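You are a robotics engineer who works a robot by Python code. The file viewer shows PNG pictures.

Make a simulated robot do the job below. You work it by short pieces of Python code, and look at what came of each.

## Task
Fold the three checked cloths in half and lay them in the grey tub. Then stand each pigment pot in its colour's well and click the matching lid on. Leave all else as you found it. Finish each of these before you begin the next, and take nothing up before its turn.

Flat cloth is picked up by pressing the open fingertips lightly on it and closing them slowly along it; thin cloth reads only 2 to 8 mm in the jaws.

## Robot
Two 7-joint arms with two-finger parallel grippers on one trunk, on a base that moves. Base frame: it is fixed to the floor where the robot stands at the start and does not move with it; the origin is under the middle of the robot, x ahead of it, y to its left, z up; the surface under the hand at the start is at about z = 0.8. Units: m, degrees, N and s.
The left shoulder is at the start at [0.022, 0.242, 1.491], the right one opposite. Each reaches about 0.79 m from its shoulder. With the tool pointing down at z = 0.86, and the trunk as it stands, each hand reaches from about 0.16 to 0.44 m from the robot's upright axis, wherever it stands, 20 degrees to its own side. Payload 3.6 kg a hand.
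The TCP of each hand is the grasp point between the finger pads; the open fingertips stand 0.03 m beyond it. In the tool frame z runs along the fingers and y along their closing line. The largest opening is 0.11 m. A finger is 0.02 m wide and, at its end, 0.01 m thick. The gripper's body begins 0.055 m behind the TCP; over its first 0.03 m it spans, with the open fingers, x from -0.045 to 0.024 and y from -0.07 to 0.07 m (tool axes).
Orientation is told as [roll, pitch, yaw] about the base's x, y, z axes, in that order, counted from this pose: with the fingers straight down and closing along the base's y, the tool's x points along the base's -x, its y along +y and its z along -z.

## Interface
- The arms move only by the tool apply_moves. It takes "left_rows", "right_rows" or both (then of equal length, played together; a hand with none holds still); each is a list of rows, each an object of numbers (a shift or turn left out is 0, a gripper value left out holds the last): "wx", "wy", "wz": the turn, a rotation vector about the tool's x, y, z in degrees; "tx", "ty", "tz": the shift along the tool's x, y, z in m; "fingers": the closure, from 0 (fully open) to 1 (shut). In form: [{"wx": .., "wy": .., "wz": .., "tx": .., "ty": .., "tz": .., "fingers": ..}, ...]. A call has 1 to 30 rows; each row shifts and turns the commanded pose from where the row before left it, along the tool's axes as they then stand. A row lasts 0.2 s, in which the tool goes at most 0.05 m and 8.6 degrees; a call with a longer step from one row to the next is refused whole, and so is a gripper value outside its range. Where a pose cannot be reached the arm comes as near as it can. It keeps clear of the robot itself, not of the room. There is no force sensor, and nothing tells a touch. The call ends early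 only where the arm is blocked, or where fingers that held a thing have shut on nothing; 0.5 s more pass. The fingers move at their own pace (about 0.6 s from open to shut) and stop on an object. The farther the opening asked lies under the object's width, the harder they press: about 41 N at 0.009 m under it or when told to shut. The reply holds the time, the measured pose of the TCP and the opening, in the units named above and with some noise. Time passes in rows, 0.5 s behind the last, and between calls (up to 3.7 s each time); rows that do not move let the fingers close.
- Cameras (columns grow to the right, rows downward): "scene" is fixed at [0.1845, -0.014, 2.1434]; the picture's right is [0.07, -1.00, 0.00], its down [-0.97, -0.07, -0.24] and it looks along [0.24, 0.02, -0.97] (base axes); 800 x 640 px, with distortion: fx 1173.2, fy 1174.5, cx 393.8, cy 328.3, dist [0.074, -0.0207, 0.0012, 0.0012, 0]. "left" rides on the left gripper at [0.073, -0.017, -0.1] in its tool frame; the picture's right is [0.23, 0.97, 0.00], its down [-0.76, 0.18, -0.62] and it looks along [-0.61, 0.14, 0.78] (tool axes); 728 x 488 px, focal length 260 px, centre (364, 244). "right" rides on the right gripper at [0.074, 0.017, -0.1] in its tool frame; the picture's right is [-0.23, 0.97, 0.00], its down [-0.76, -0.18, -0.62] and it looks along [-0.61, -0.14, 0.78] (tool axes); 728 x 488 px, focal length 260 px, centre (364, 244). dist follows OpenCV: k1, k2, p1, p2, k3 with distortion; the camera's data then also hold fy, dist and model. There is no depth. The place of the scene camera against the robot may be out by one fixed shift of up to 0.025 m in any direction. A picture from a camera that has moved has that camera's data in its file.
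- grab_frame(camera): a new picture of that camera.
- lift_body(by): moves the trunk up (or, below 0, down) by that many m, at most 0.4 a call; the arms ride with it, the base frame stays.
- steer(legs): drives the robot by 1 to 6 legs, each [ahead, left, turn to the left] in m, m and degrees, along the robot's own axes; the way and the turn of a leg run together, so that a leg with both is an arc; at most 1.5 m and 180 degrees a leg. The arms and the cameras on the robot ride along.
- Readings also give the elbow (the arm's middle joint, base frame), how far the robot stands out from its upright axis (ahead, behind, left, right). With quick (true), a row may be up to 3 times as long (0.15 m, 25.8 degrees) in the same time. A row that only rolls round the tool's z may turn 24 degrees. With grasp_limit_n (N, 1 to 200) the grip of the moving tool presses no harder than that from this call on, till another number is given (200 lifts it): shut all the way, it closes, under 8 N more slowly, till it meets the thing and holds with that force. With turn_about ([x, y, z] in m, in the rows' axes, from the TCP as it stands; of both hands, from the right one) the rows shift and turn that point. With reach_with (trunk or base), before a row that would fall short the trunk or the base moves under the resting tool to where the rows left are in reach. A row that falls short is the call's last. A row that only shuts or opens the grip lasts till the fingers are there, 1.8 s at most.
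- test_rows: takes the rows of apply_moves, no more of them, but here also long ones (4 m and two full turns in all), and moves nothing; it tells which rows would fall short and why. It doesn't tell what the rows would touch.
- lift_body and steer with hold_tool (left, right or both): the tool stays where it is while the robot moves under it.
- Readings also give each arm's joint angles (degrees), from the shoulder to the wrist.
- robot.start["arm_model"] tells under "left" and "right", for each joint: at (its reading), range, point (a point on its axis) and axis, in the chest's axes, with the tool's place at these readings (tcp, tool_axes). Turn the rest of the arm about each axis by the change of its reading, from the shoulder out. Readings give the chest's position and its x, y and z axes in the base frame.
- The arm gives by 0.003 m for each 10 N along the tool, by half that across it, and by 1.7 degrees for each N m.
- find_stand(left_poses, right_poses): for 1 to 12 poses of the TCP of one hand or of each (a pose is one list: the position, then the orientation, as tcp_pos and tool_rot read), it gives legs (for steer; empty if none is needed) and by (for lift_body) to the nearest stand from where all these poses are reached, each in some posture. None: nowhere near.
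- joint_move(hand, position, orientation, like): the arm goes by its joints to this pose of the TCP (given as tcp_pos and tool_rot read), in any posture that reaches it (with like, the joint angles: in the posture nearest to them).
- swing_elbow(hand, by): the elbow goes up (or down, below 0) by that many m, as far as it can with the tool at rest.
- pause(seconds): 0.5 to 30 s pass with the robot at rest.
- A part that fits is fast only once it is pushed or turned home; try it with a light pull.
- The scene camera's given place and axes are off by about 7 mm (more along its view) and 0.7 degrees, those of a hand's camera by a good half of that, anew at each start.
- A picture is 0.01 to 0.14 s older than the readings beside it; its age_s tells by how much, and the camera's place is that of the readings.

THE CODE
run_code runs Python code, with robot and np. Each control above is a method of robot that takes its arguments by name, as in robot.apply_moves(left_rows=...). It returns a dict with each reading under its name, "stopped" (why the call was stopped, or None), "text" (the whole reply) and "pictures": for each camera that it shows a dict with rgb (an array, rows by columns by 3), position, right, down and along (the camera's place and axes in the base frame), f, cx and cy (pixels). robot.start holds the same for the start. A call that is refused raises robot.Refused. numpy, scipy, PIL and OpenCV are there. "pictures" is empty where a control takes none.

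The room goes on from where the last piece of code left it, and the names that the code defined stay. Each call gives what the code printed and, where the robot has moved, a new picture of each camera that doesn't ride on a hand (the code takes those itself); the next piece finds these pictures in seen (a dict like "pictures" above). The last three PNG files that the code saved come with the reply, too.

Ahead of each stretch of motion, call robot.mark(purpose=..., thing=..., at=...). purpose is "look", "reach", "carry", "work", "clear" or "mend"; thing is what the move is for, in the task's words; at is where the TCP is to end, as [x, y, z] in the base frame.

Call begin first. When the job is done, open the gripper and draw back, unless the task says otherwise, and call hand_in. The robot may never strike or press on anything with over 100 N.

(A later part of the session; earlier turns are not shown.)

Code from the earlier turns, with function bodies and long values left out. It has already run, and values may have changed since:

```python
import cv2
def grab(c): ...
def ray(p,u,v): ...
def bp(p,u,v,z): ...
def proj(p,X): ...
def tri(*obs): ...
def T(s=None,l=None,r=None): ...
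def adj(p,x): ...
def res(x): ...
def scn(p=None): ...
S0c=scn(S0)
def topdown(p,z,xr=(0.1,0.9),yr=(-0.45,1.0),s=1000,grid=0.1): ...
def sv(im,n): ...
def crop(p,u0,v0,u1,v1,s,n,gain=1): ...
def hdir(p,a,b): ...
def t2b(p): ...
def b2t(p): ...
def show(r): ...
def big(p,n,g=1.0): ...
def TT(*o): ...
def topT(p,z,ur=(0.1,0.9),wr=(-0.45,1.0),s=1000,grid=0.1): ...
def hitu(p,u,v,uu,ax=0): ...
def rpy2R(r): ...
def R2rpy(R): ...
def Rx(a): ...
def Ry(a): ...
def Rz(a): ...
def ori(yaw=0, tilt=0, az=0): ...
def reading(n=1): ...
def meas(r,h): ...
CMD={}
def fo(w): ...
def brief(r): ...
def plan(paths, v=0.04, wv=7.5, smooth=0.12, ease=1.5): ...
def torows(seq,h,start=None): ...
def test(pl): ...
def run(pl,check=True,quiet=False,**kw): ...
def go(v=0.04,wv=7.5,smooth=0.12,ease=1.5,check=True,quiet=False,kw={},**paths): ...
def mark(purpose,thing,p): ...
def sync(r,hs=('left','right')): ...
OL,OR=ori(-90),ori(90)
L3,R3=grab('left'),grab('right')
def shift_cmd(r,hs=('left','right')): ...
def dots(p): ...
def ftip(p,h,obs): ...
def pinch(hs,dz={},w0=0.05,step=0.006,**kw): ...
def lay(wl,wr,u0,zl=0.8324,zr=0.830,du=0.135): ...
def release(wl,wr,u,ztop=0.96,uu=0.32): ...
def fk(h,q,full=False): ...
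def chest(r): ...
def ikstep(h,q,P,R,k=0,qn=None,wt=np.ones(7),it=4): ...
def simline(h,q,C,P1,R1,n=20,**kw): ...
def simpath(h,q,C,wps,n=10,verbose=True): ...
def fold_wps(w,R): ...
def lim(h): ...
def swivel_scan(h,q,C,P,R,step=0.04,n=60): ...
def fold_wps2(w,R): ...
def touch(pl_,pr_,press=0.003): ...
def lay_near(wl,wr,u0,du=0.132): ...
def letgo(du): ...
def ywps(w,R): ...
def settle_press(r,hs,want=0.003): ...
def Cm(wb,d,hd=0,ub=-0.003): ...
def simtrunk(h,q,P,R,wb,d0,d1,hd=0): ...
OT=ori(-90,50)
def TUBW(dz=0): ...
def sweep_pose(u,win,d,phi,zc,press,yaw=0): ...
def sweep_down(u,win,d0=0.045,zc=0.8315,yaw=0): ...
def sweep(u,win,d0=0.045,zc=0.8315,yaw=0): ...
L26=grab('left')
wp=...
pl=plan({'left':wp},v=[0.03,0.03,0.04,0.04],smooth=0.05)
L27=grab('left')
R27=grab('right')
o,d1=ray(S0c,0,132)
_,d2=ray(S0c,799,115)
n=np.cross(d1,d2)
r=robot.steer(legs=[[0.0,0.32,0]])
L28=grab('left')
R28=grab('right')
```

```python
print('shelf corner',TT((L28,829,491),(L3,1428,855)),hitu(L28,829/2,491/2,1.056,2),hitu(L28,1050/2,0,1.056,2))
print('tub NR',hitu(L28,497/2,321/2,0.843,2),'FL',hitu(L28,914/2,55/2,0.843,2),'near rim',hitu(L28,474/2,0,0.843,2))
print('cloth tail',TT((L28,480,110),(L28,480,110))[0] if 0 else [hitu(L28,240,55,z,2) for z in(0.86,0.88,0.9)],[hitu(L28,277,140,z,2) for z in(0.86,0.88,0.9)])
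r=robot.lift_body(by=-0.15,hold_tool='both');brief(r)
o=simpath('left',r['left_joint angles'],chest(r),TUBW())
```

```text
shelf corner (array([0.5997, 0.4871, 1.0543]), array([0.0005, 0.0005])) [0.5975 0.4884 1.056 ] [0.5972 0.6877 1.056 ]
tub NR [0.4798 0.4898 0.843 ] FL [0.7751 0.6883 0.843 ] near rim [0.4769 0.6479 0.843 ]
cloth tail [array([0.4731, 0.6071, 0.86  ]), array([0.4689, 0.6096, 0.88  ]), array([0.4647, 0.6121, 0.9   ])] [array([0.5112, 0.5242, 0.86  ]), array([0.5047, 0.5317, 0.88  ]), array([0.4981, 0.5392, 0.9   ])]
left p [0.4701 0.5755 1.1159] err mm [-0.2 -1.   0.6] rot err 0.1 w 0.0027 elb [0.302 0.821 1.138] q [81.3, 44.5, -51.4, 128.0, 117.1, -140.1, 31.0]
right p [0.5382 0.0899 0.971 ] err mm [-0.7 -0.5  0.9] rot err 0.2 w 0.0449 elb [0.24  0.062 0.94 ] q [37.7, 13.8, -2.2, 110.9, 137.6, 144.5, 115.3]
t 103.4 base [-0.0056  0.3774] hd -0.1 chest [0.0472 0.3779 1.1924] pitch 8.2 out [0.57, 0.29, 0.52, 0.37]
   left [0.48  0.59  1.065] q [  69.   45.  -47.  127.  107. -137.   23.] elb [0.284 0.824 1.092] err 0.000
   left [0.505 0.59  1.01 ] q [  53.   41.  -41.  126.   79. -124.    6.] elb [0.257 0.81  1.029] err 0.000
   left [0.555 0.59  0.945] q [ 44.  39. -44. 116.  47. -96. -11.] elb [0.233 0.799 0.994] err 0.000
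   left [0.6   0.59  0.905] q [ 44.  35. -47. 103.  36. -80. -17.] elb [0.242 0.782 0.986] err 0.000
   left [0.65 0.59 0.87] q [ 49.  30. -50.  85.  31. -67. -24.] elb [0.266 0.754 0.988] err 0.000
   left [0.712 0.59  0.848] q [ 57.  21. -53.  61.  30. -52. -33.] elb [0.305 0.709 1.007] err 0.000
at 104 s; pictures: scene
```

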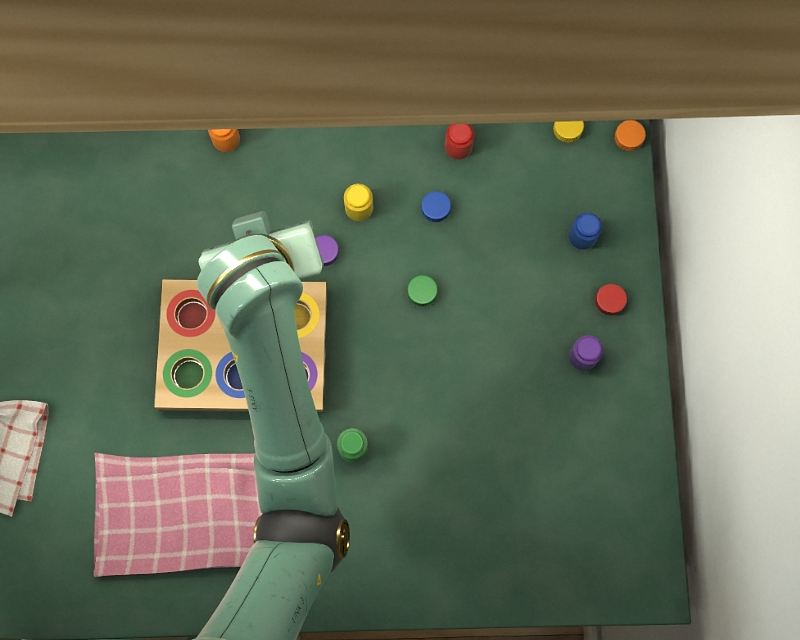

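```python
def shelf_gap(pl):
    pts=[np.array([x,y,z]) for x in(-0.045,0.03) for y in(-0.07,0.07) for z in(-0.055,-0.085,-0.135)]+[np.array([0.075,-0.017,-0.1])];best=(9,None);low=9
    for p,R,f in pl['left']:
        for q,rad in[(p+R@a,0) for a in pts]+[(p+R@[0,0,-0.19],0.062)]:
            d=np.linalg.norm([max(0,0.597-q[0]),max(0,1.054-q[2],q[2]-1.075),max(0,0.487-q[1])])-rad
            if d<best[0]: best=(d,q)
            d2=np.linalg.norm([q[0]-0.48,max(0,q[2]-0.843)]);low=min(low,d2)
    return best,low
wt=0.593
wp=[([0.497,wt,1.085],ori(-90,32)),([0.506,wt,1.04],ori(-90,35)),([0.532,wt,0.995],ori(-90,42)),([0.567,wt,0.95],ori(-90,48)),([0.612,wt,0.905],OT)]
pl=plan({'left':wp},v=0.02,smooth=0.06);print(shelf_gap(pl))
r=run(pl)
L29=grab('left');big(L29,'a',1.3)
```

```text
((np.float64(0.027678469188494027), array([0.5738, 0.548 , 1.0389])), np.float64(0.06265672661969071))
left p [0.6121 0.5924 0.9054] err mm [ 0.1 -0.6  0.4] rot err 0.1 w 0.0027 elb [0.247 0.776 0.985] q [45.2, 34.1, -45.8, 100.1, 36.0, -78.8, -19.5]
right p [0.5386 0.0899 0.9698] err mm [-0.3 -0.6 -0.3] rot err 0.2 w 0.0449 elb [0.24  0.061 0.939] q [37.7, 13.9, -2.2, 111.0, 137.6, 144.6, 115.3]
t 107.5 base [-0.0055  0.3774] hd -0.1 chest [0.0477 0.3779 1.1914] pitch 8.3 out [0.65, 0.29, 0.48, 0.38]
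at 108 s; pictures: scene, a.png
```

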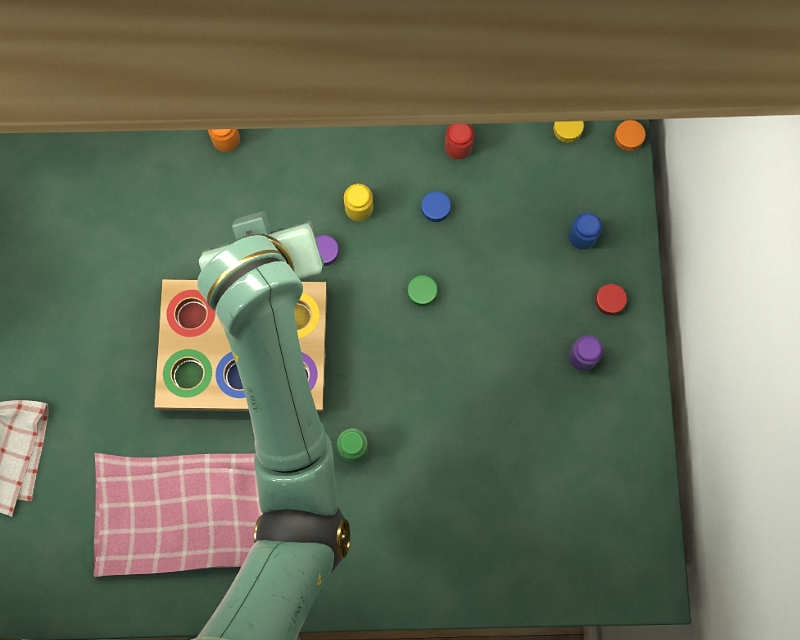

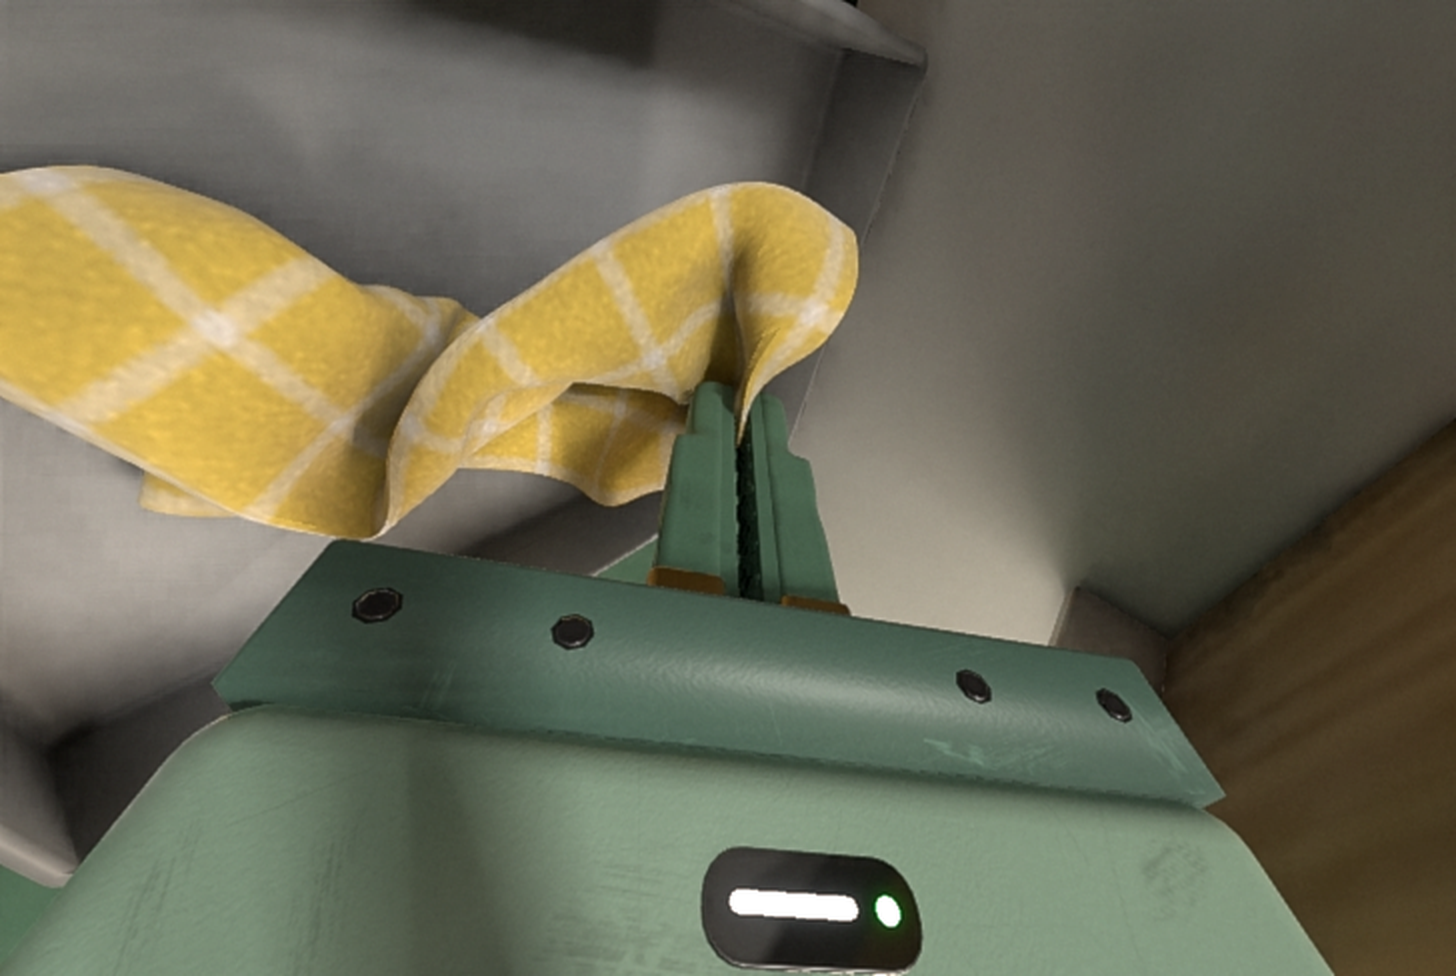

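```python
print(b2t(L29['position']))
def sq(p,quad,side=0.031):
    # pose of a stripe square from its four corners
    obj=np.array([[0,0,0],[side,0,0],[side,side,0],[0,side,0]],float);K=np.array([[p['f'],0,p['cx']],[0,p['f'],p['cy']],[0,0,1]])
    ok,rv,tv,err=cv2.solvePnPGeneric(obj,np.array(quad,float)/2,K,None,flags=cv2.SOLVEPNP_IPPE)
    M=np.array([p['right'],p['down'],p['along']])
    for a,b,e in zip(rv,tv,err): print(np.round([b2t(p['position']+M.T@(cv2.Rodrigues(a)[0]@o+b.ravel())) for o in obj],3).tolist(),e)
sq(L29,[(70,420),(215,328),(345,420),(245,515)])
for uv in[(145,508),(240,515),(450,300),(60,168),(380,535),(610,503)]: print(uv,[np.round(hitu(L29,uv[0]/2,uv[1]/2,z,2),3) for z in(0.805,0.84,0.87)])
crop(L29,0,60,460,290,3,'a',1.2)
```

```text
[0.5242 0.6655 0.9572]
[[0.519, 0.586, 0.816], [0.546, 0.595, 0.804], [0.561, 0.576, 0.823], [0.534, 0.567, 0.835]] [0.5618]
[[0.519, 0.584, 0.814], [0.544, 0.602, 0.816], [0.56, 0.578, 0.827], [0.535, 0.56, 0.825]] [1.9483]
(145, 508) [array([0.521, 0.554, 0.805]), array([0.522, 0.58 , 0.84 ]), array([0.522, 0.602, 0.87 ])]
(240, 515) [array([0.536, 0.543, 0.805]), array([0.533, 0.571, 0.84 ]), array([0.531, 0.595, 0.87 ])]
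(450, 300) [array([0.599, 0.596, 0.805]), array([0.582, 0.612, 0.84 ]), array([0.567, 0.626, 0.87 ])]
(60, 168) [array([0.534, 0.627, 0.805]), array([0.532, 0.636, 0.84 ]), array([0.53 , 0.643, 0.87 ])]
(380, 535) [array([0.567, 0.517, 0.805]), array([0.557, 0.551, 0.84 ]), array([0.549, 0.58 , 0.87 ])]
(610, 503) [array([0.673, 0.477, 0.805]), array([0.639, 0.52 , 0.84 ]), array([0.609, 0.558, 0.87 ])]
at 108 s; pictures: a.png
```

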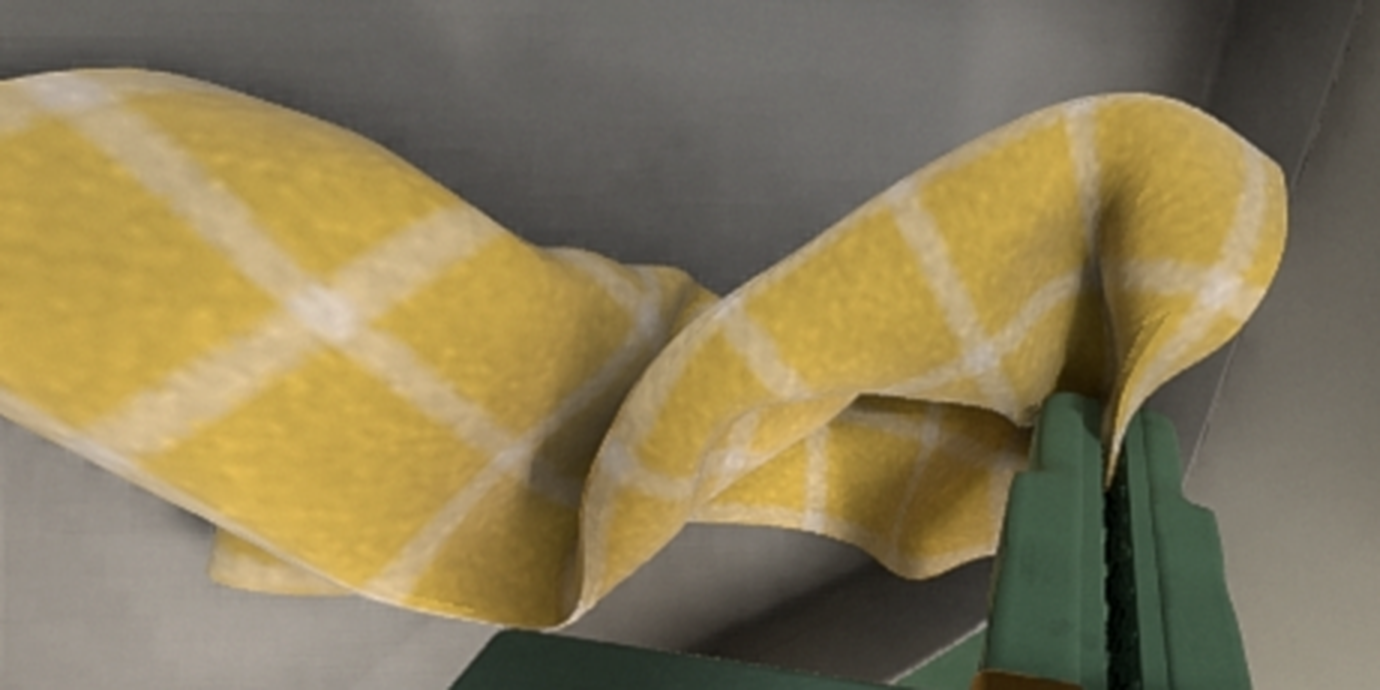

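```python
mark('mend','yellow checked cloth',[0.425,0.593,1.05])
wp=[([0.565,wt,0.955],ori(-90,46)),([0.515,wt,1.02],ori(-95,35)),([0.48,wt,1.095],ori(-102,25)),([0.425,wt,1.09],ori(-110,18))]
simpath('left',r['left_joint angles'],chest(r),wp)
pl=plan({'left':wp},v=0.028,smooth=0.06);print(shelf_gap(pl),test(pl))
r=run(pl)
L30=grab('left');big(L30,'a',1.2)
```

```text
left [0.565 0.593 0.955] q [ 45.  38. -42. 114.  50. -98. -12.] elb [0.242 0.794 0.995] err 0.000
   left [0.515 0.593 1.02 ] q [  56.   40.  -40.  123.   84. -127.    1.] elb [0.268 0.806 1.036] err 0.000
   left [0.48  0.593 1.095] q [  78.   45.  -50.  122.  121. -141.   15.] elb [0.297 0.824 1.126] err 0.000
   left [0.425 0.593 1.09 ] q [  83.   50.  -54.  129.  134. -142.   16.] elb [0.285 0.842 1.148] err 0.000
((np.float64(0.023932901371227285), array([0.5784, 0.548 , 1.0389])), np.float64(0.0640337126707066)) every row is in reach
left p [0.4254 0.5938 1.0901] err mm [0.4 0.8 0.1] rot err 0.3 w 0.0027 elb [0.283 0.844 1.15 ] q [83.5, 50.4, -54.9, 129.4, 133.2, -140.1, 15.0]
right p [0.5386 0.0899 0.9697] err mm [-0.3 -0.6 -0.4] rot err 0.2 w 0.0449 elb [0.24  0.061 0.939] q [37.7, 13.9, -2.2, 111.0, 137.6, 144.6, 115.3]
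t 110.4 base [-0.0055  0.3774] hd -0.1 chest [0.0477 0.3778 1.1914] pitch 8.3 out [0.57, 0.29, 0.54, 0.38]
at 111 s; pictures: scene, a.png
```

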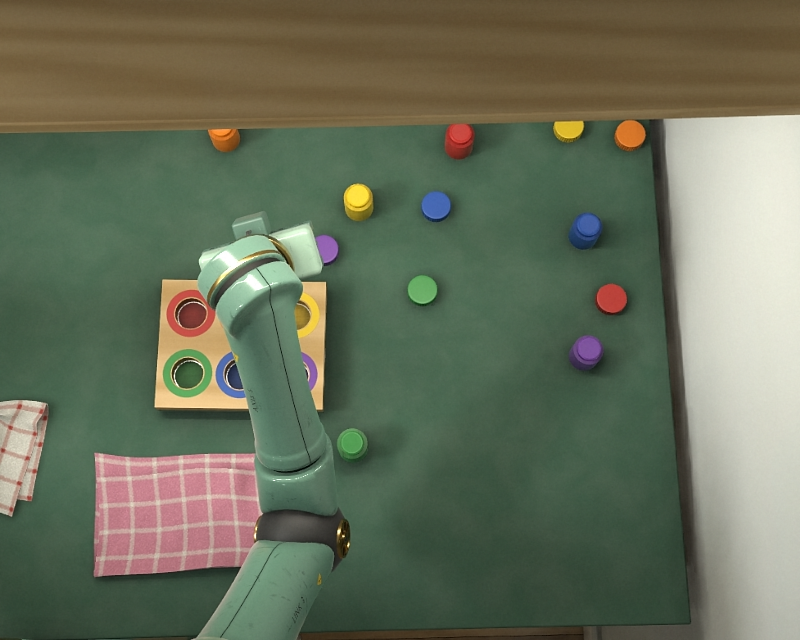

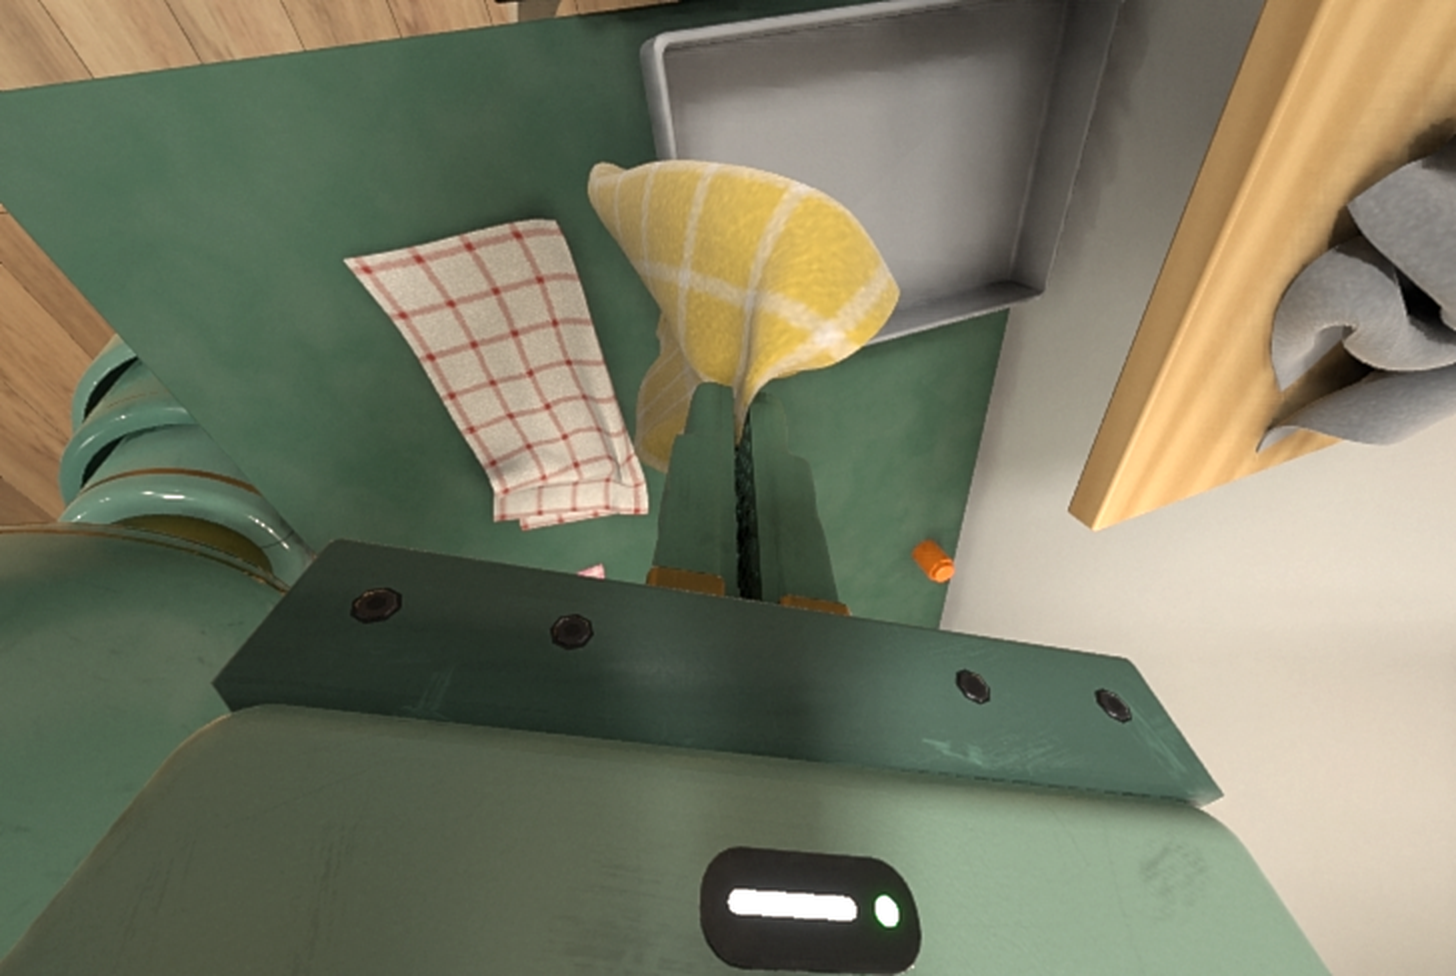

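```python
for uv in[(600,175),(660,325),(640,400),(665,465)]: print(uv,[np.round(hitu(L30,uv[0]/2,uv[1]/2,z,2),3) for z in(0.85,0.9,1.0)])
wp=[([0.432,wt,1.04],ori(-110,18)),([0.48,wt,1.022],ori(-108,22)),([0.52,wt,0.995],ori(-104,30))]
pl=plan({'left':wp},v=0.02,smooth=0.06);print(shelf_gap(pl))
r=run(pl)
L31=grab('left');big(L31,'a',1.2)
```

```text
(600, 175) [array([0.435, 0.633, 0.85 ]), array([0.431, 0.638, 0.9  ]), array([0.421, 0.649, 1.   ])]
(660, 325) [array([0.451, 0.543, 0.85 ]), array([0.444, 0.562, 0.9  ]), array([0.43 , 0.599, 1.   ])]
(640, 400) [array([0.426, 0.494, 0.85 ]), array([0.422, 0.52 , 0.9  ]), array([0.416, 0.572, 1.   ])]
(665, 465) [array([0.432, 0.434, 0.85 ]), array([0.428, 0.469, 0.9  ]), array([0.419, 0.538, 1.   ])]
((np.float64(0.03973805089488534), array([0.5576, 0.6052, 1.0802])), np.float64(0.16964935316521743))
left p [0.5206 0.5928 0.9956] err mm [ 0.6 -0.2  0.6] rot err 0.3 w 0.0027 elb [0.269 0.797 1.03 ] q [54.9, 38.4, -40.8, 117.8, 85.9, -127.4, -9.2]
right p [0.5385 0.0898 0.9698] err mm [-0.4 -0.7 -0.3] rot err 0.2 w 0.0449 elb [0.239 0.062 0.939] q [37.6, 13.7, -2.1, 110.9, 137.6, 144.3, 115.3]
t 115.6 base [-0.0056  0.3774] hd -0.1 chest [0.0473 0.3779 1.192 ] pitch 8.2 out [0.57, 0.29, 0.5, 0.37]
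at 116 s; pictures: scene, a.png
```

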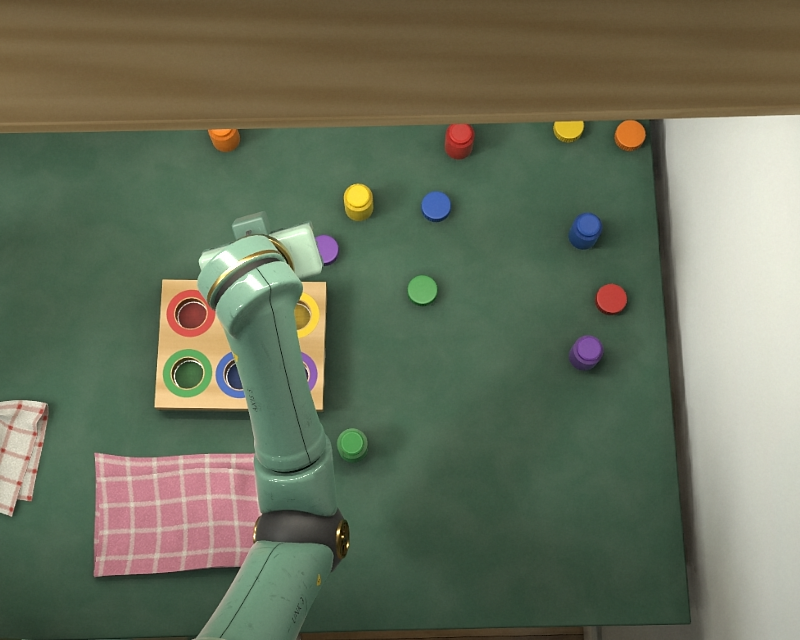

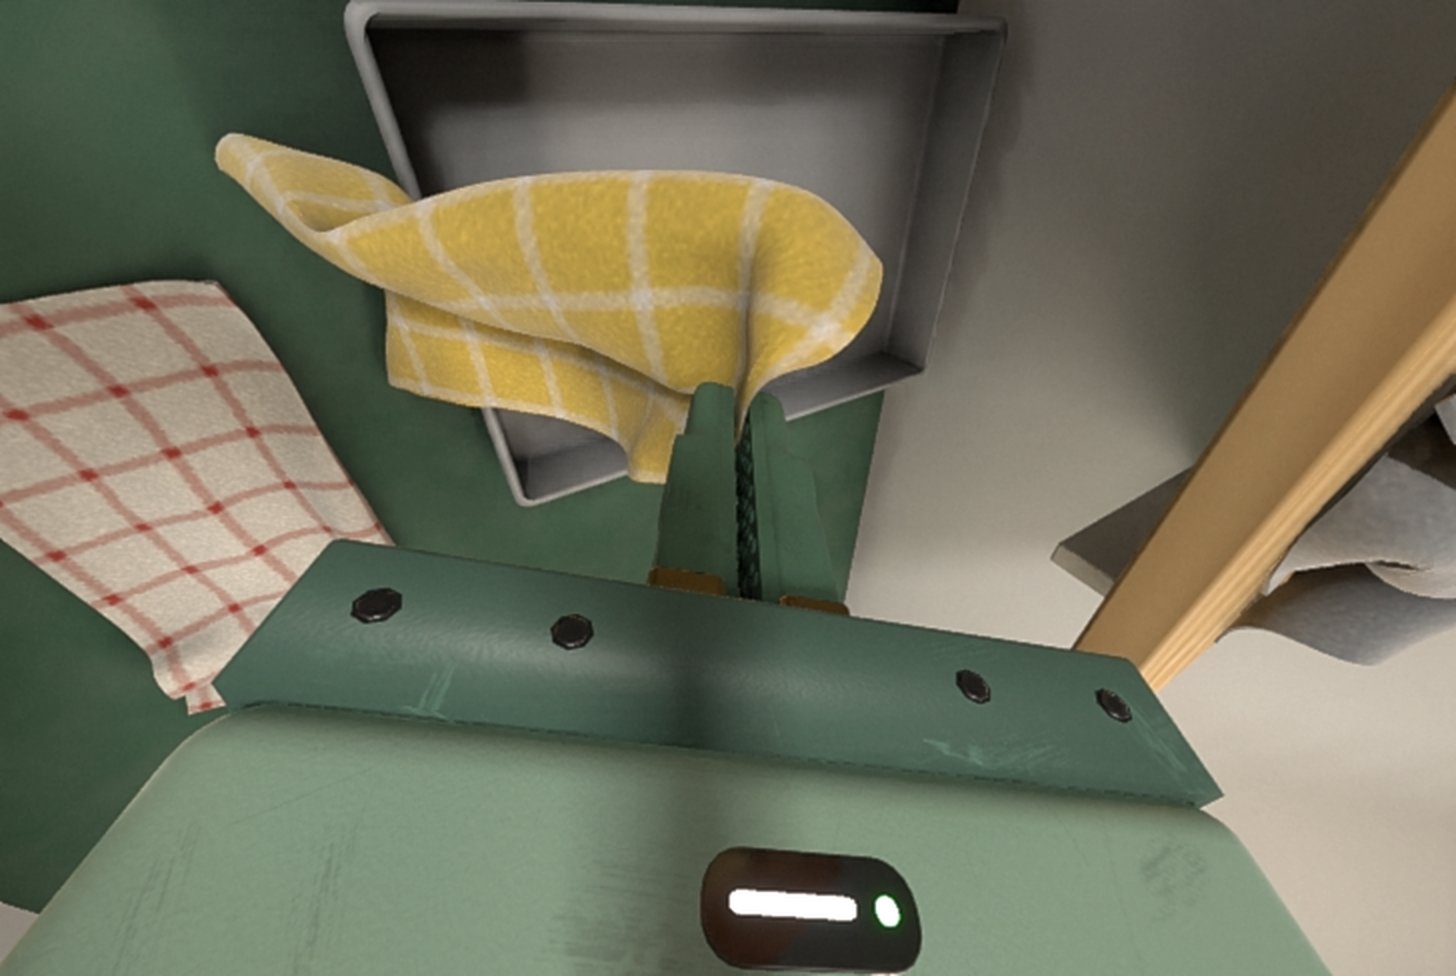

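```python
wp=[([0.56,0.57,0.96],ori(-112,40)),([0.60,0.558,0.925],ori(-118,45))]
pl=plan({'left':wp},v=0.018,smooth=0.06);print(shelf_gap(pl))
r=run(pl)
L32=grab('left');big(L32,'a',1.2)
```

```text
((np.float64(0.013187261154766199), array([0.5904, 0.5537, 1.0426])), np.float64(0.06617903910647752))
left p [0.6004 0.5574 0.9257] err mm [ 0.4 -0.6  0.7] rot err 0.2 w 0.0027 elb [0.269 0.759 0.993] q [49.9, 30.5, -48.1, 102.3, 44.9, -92.3, -41.3]
right p [0.5386 0.0898 0.9697] err mm [-0.3 -0.7 -0.4] rot err 0.2 w 0.0449 elb [0.24  0.061 0.939] q [37.7, 13.9, -2.2, 111.0, 137.6, 144.6, 115.3]
t 117.8 base [-0.0055  0.3774] hd -0.1 chest [0.0479 0.3779 1.1911] pitch 8.3 out [0.64, 0.29, 0.46, 0.38]
at 118 s; pictures: scene, a.png
```

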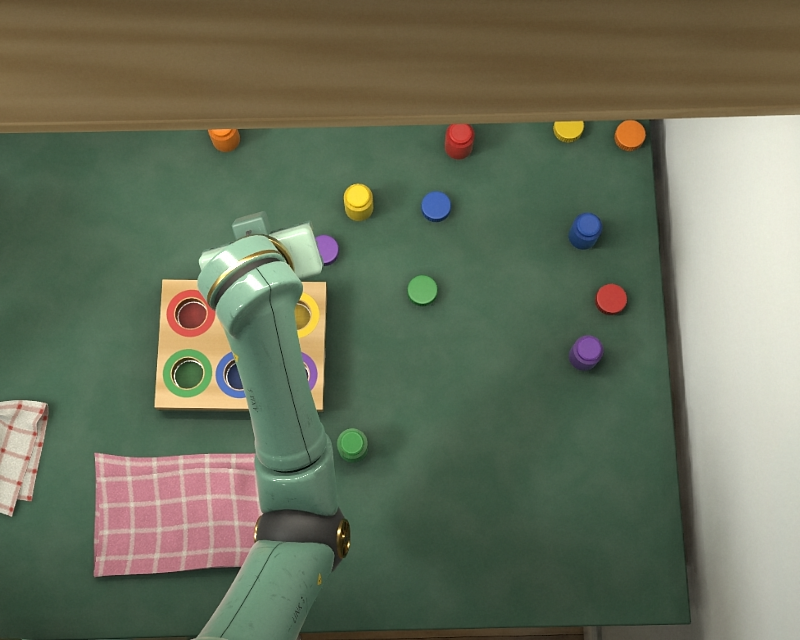

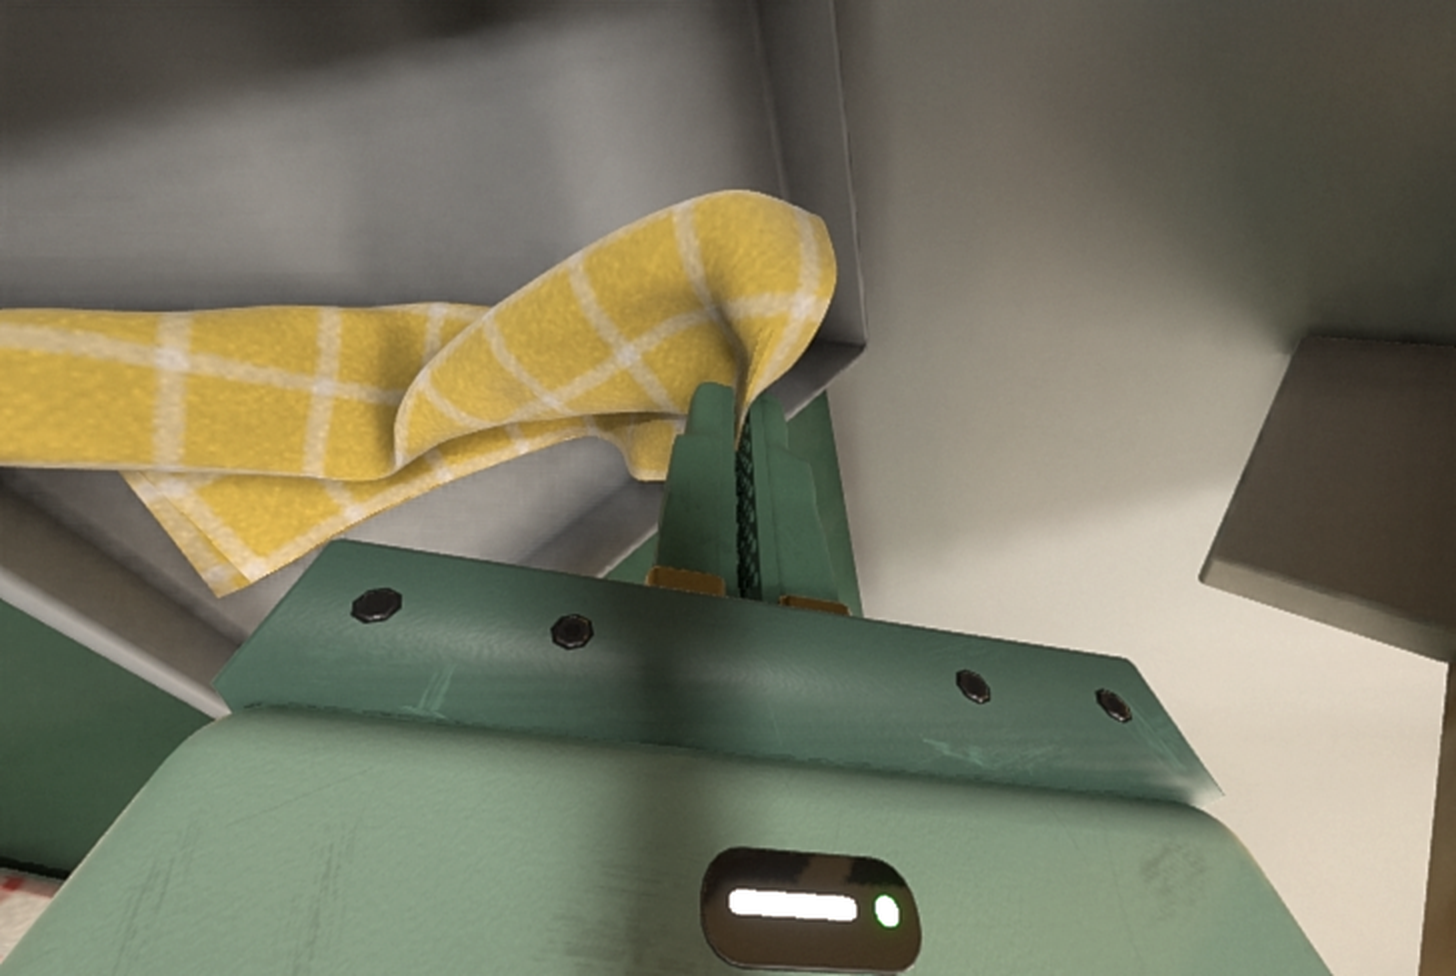

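```python
wp=[([0.618,0.563,0.895],ori(-110,48)),([0.66,0.575,0.865],ori(-100,50)),([0.697,0.585,0.848],ori(-92,50))]
pl=plan({'left':wp},v=0.018,smooth=0.06);print(shelf_gap(pl))
r=run(pl)
L33=grab('left');big(L33,'a',1.2)
```

```text
((np.float64(0.020162915731472504), array([0.5956, 0.5542, 1.0339])), np.float64(0.052602070395456633))
left p [0.6975 0.5849 0.8483] err mm [ 0.5 -0.1  0.3] rot err 0.2 w 0.0027 elb [0.291 0.709 0.987] q [52.1, 20.5, -45.7, 67.4, 28.1, -57.5, -36.7]
right p [0.5386 0.0898 0.9698] err mm [-0.3 -0.7 -0.3] rot err 0.2 w 0.0449 elb [0.24  0.061 0.939] q [37.7, 13.9, -2.2, 111.0, 137.6, 144.6, 115.3]
t 120.2 base [-0.0055  0.3774] hd -0.1 chest [0.0478 0.3779 1.1911] pitch 8.3 out [0.73, 0.29, 0.41, 0.38]
at 120 s; pictures: scene, a.png
```

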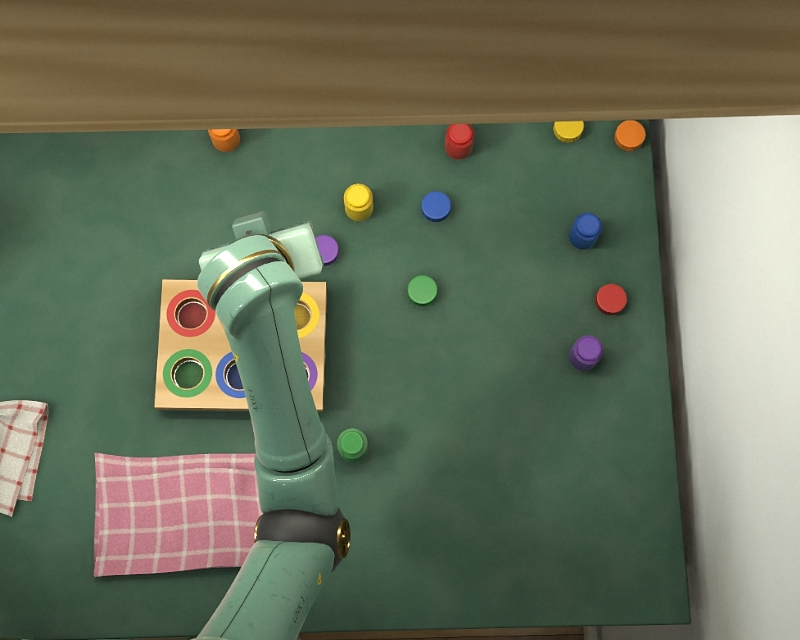

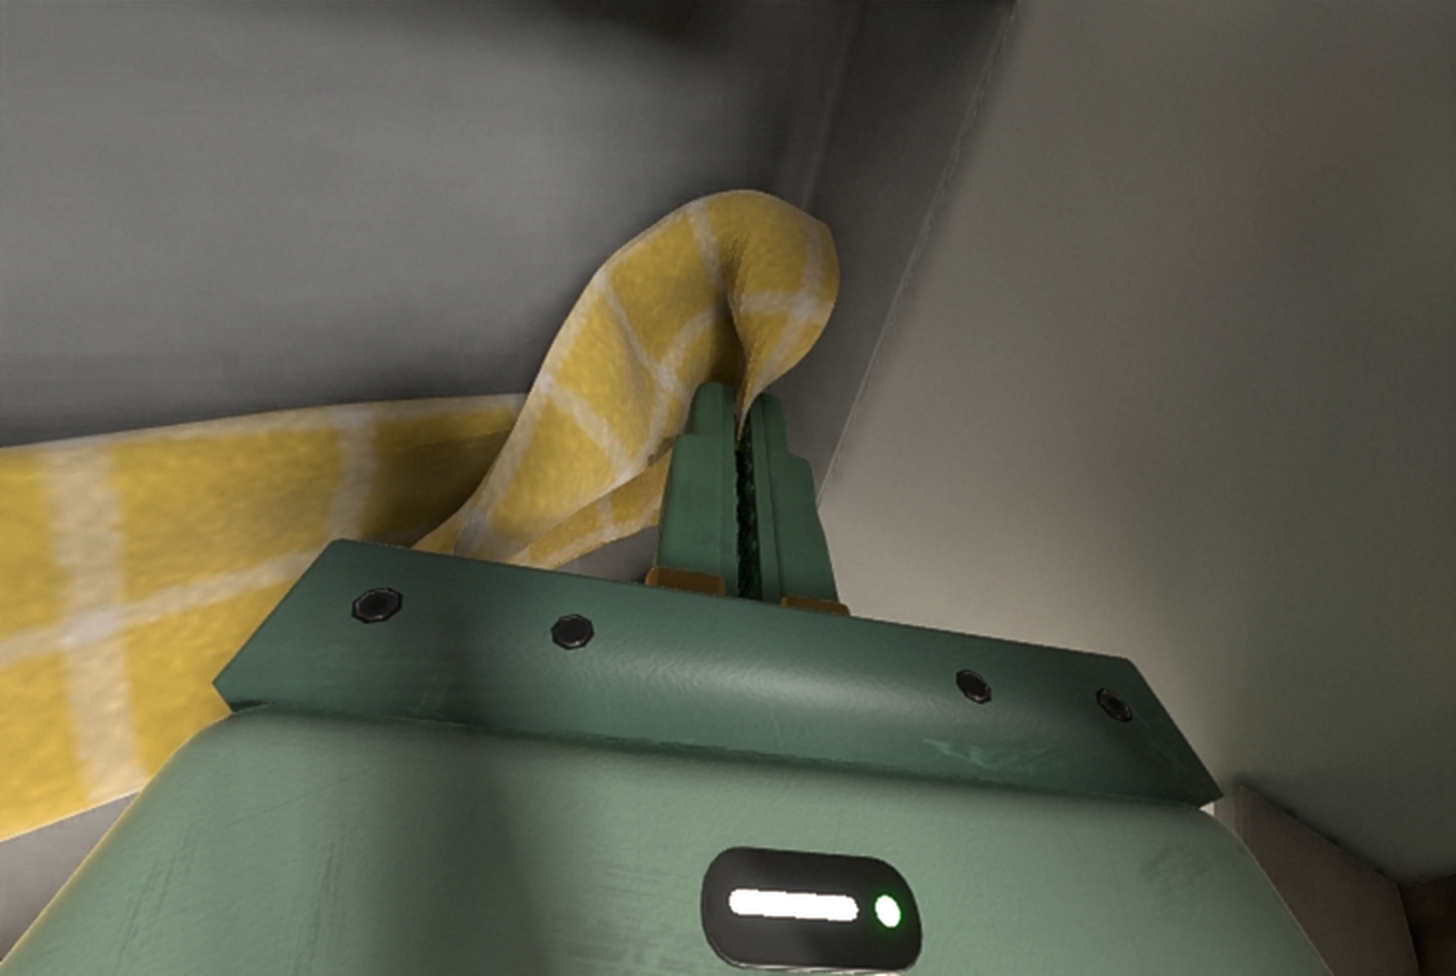

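```python
mark('clear','yellow checked cloth',[0.53,0.58,0.94])
p0=CMD['left'][0]
r=go(left=[(p0+[0.002,0,0.003],None,fo(0.03))],v=0.002,ease=0.5,quiet=True)
wp=[([0.67,0.585,0.878],ori(-90,50),fo(0.04)),([0.60,0.585,0.905],ori(-90,47)),([0.535,0.585,0.93],ori(-90,30))]
pl=plan({'left':wp},v=0.028,smooth=0.06);print(shelf_gap(pl))
r=run(pl)
L34=grab('left');big(L34,'a',1.3)
sv(topT(L34,0.81,ur=(0.45,0.8),wr=(0.45,0.72),s=3000,grid=0.05),'b')
```

```text
((np.float64(0.027249174445976024), array([0.578 , 0.54  , 1.0345])), np.float64(0.06060651396964872))
left p [0.5354 0.5846 0.9305] err mm [ 0.4 -0.4  0.5] rot err 0.4 w 0.0405 elb [0.245 0.762 0.972] q [42.6, 30.1, -34.2, 112.0, 67.7, -119.3, -9.6]
right p [0.5386 0.0898 0.9697] err mm [-0.3 -0.7 -0.4] rot err 0.2 w 0.0449 elb [0.24  0.061 0.939] q [37.7, 13.9, -2.2, 111.0, 137.6, 144.6, 115.3]
t 123.5 base [-0.0055  0.3774] hd -0.1 chest [0.0479 0.3778 1.1911] pitch 8.3 out [0.58, 0.29, 0.46, 0.38]
at 123 s; pictures: scene, a.png, b.png
```

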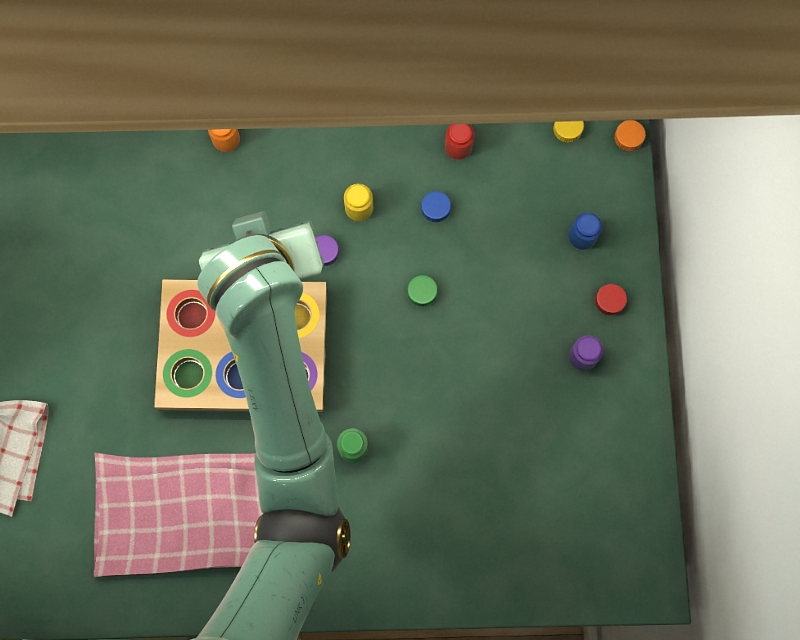

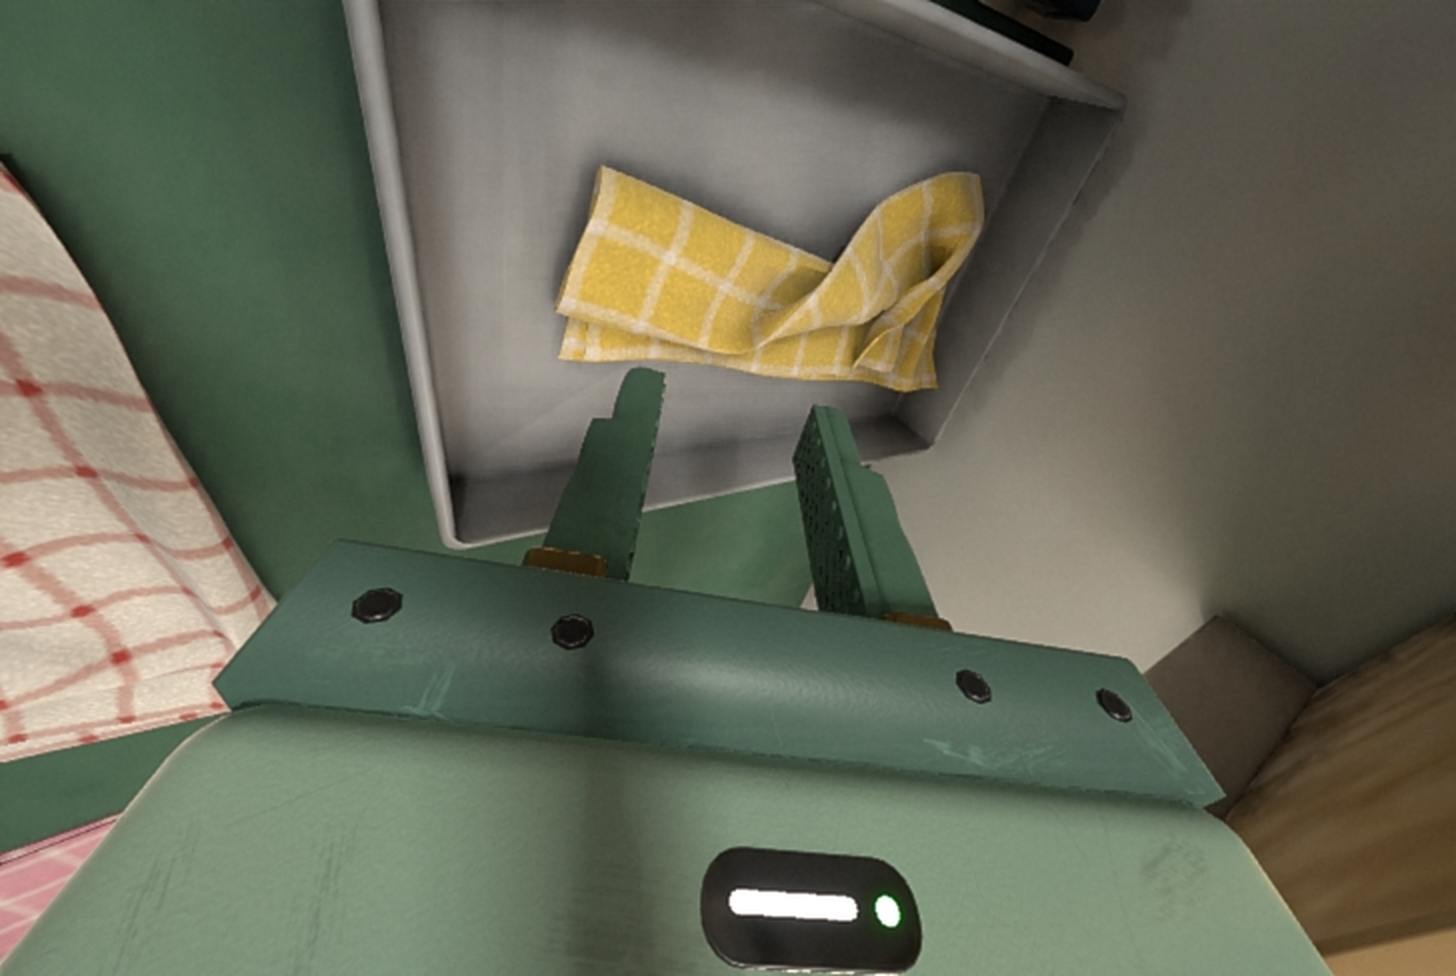

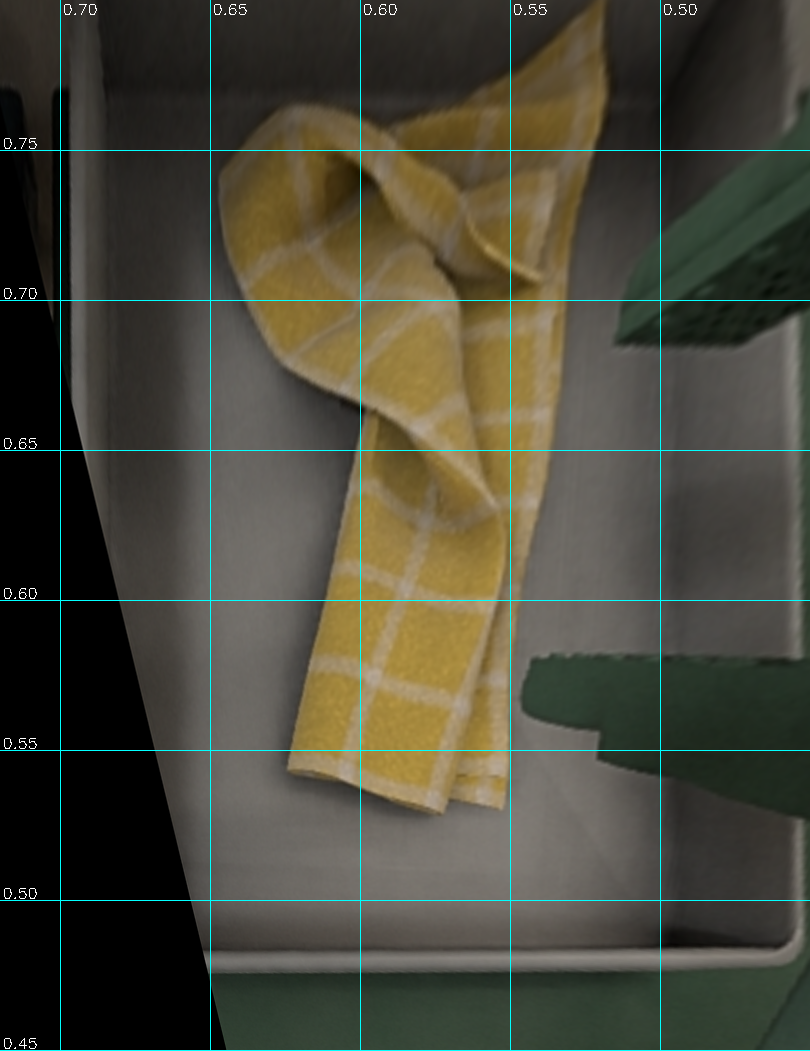

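```python
for uv in[(366,10),(400,230),(432,450),(452,540),(930,446),(1118,102),(960,10)]: print(uv,hitu(L34,uv[0]/2,uv[1]/2,0.843,2))
def tub_pose(uc,wc,th,z=0.846):
    t=np.radians(th);return ([uc-0.148*np.cos(t),wc-0.148*np.sin(t),z],ori(-90+th))
TUBPATH=[(0.606,0.589,2),(0.60,0.568,15),(0.598,0.54,34),(0.587,0.52,56),(0.56,0.505,75),(0.532,0.50,90)]
o=simpath('left',r['left_joint angles'],chest(r),[([0.48,0.59,0.90],OL),([0.48,0.59,0.846],OL)]+[tub_pose(*t) for t in TUBPATH])
```

```text
(366, 10) [0.4789 0.6513 0.843 ]
(400, 230) [0.479 0.608 0.843]
(432, 450) [0.4785 0.537  0.843 ]
(452, 540) [0.4806 0.4922 0.843 ]
(930, 446) [0.7761 0.4933 0.843 ]
(1118, 102) [0.7706 0.6875 0.843 ]
(960, 10) [0.65   0.6911 0.843 ]
   left [0.48 0.59 0.9 ] q [  52.   33.  -43.  102.  110. -143.   12.] elb [0.272 0.772 1.006] err 0.000
   left [0.48  0.59  0.846] q [  43.   29.  -38.   97.   96. -137.    1.] elb [0.249 0.752 0.97 ] err 0.000
   left [0.458 0.584 0.846] q [  41.   30.  -40.  103.   98. -138.    8.] elb [0.24  0.761 0.968] err 0.000
   left [0.457 0.53  0.846] q [  45.   25.  -46.  101.   97. -139.   27.] elb [0.259 0.729 0.966] err 0.000
   left [0.475 0.457 0.846] q [  50.   13.  -51.   90.   93. -137.   48.] elb [0.288 0.668 0.971] err 0.000
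   left [0.504 0.397 0.846] q [  55.    2.  -51.   75.   85. -131.   64.] elb [0.308 0.605 0.988] err 0.000
   left [0.522 0.362 0.846] q [  59.   -6.  -50.   62.   78. -126.   77.] elb [0.317 0.564 1.006] err 0.000
   left [0.532 0.352 0.846] q [  60.   -9.  -49.   56.   75. -122.   88.] elb [0.32  0.549 1.017] err 0.000
at 123 s; pictures: none, as the robot has not moved
```

```python
mark('mend','grey tub',[0.532,0.352,0.846])
r=go(left=[([0.485,0.591,0.905],ori(-90,4),fo(0.036)),([0.479,0.591,0.88],OL),([0.479,0.591,0.846],OL)],v=[0.03,0.02,0.015],smooth=0.06)
L35=grab('left')
def grip(h,f=1.0,**kw): return run({h:[(CMD[h][0],CMD[h][1],f)]},check=False,**kw)
r=grip('left')
r=go(left=[([0.466,0.591,0.846],OL)],v=0.007)
L36=grab('left');sv(np.hstack([L35['rgb'],L36['rgb']]),'a')
```

```text
left p [0.4794 0.5916 0.8467] err mm [0.4 0.6 0.7] rot err 0.1 w 0.0377 elb [0.248 0.753 0.97 ] q [43.1, 28.7, -38.0, 97.5, 96.2, -137.5, 1.2]
right p [0.5386 0.0898 0.9697] err mm [-0.3 -0.7 -0.4] rot err 0.2 w 0.0449 elb [0.24  0.063 0.939] q [37.6, 13.8, -2.2, 110.9, 137.6, 144.5, 115.3]
t 125.5 base [-0.0055  0.3774] hd -0.1 chest [0.0477 0.3779 1.1914] pitch 8.3 out [0.57, 0.29, 0.45, 0.38]
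left p [0.4789 0.5916 0.8464] err mm [-0.1  0.6  0.4] rot err 0.1 w 0.0048 elb [0.248 0.753 0.97 ] q [42.9, 28.7, -37.9, 97.8, 96.0, -137.3, 1.3]
right p [0.5386 0.0899 0.9697] err mm [-0.3 -0.6 -0.4] rot err 0.2 w 0.0449 elb [0.24  0.063 0.939] q [37.6, 13.8, -2.2, 110.9, 137.6, 144.5, 115.3]
t 126.1 base [-0.0055  0.3774] hd -0.1 chest [0.0477 0.3779 1.1915] pitch 8.3 out [0.57, 0.29, 0.45, 0.38]
left p [0.4669 0.5906 0.8469] err mm [ 0.9 -0.4  0.9] rot err 0.1 w 0.0048 elb [0.242 0.76  0.969] q [41.9, 30.2, -38.7, 100.9, 97.1, -137.5, 3.4]
right p [0.5386 0.0899 0.9698] err mm [-0.3 -0.6 -0.3] rot err 0.2 w 0.0449 elb [0.24  0.063 0.939] q [37.6, 13.8, -2.2, 110.9, 137.6, 144.5, 115.3]
t 127.3 base [-0.0055  0.3774] hd -0.1 chest [0.0477 0.378  1.1914] pitch 8.3 out [0.57, 0.29, 0.46, 0.37]
at 127 s; pictures: scene, a.png
```

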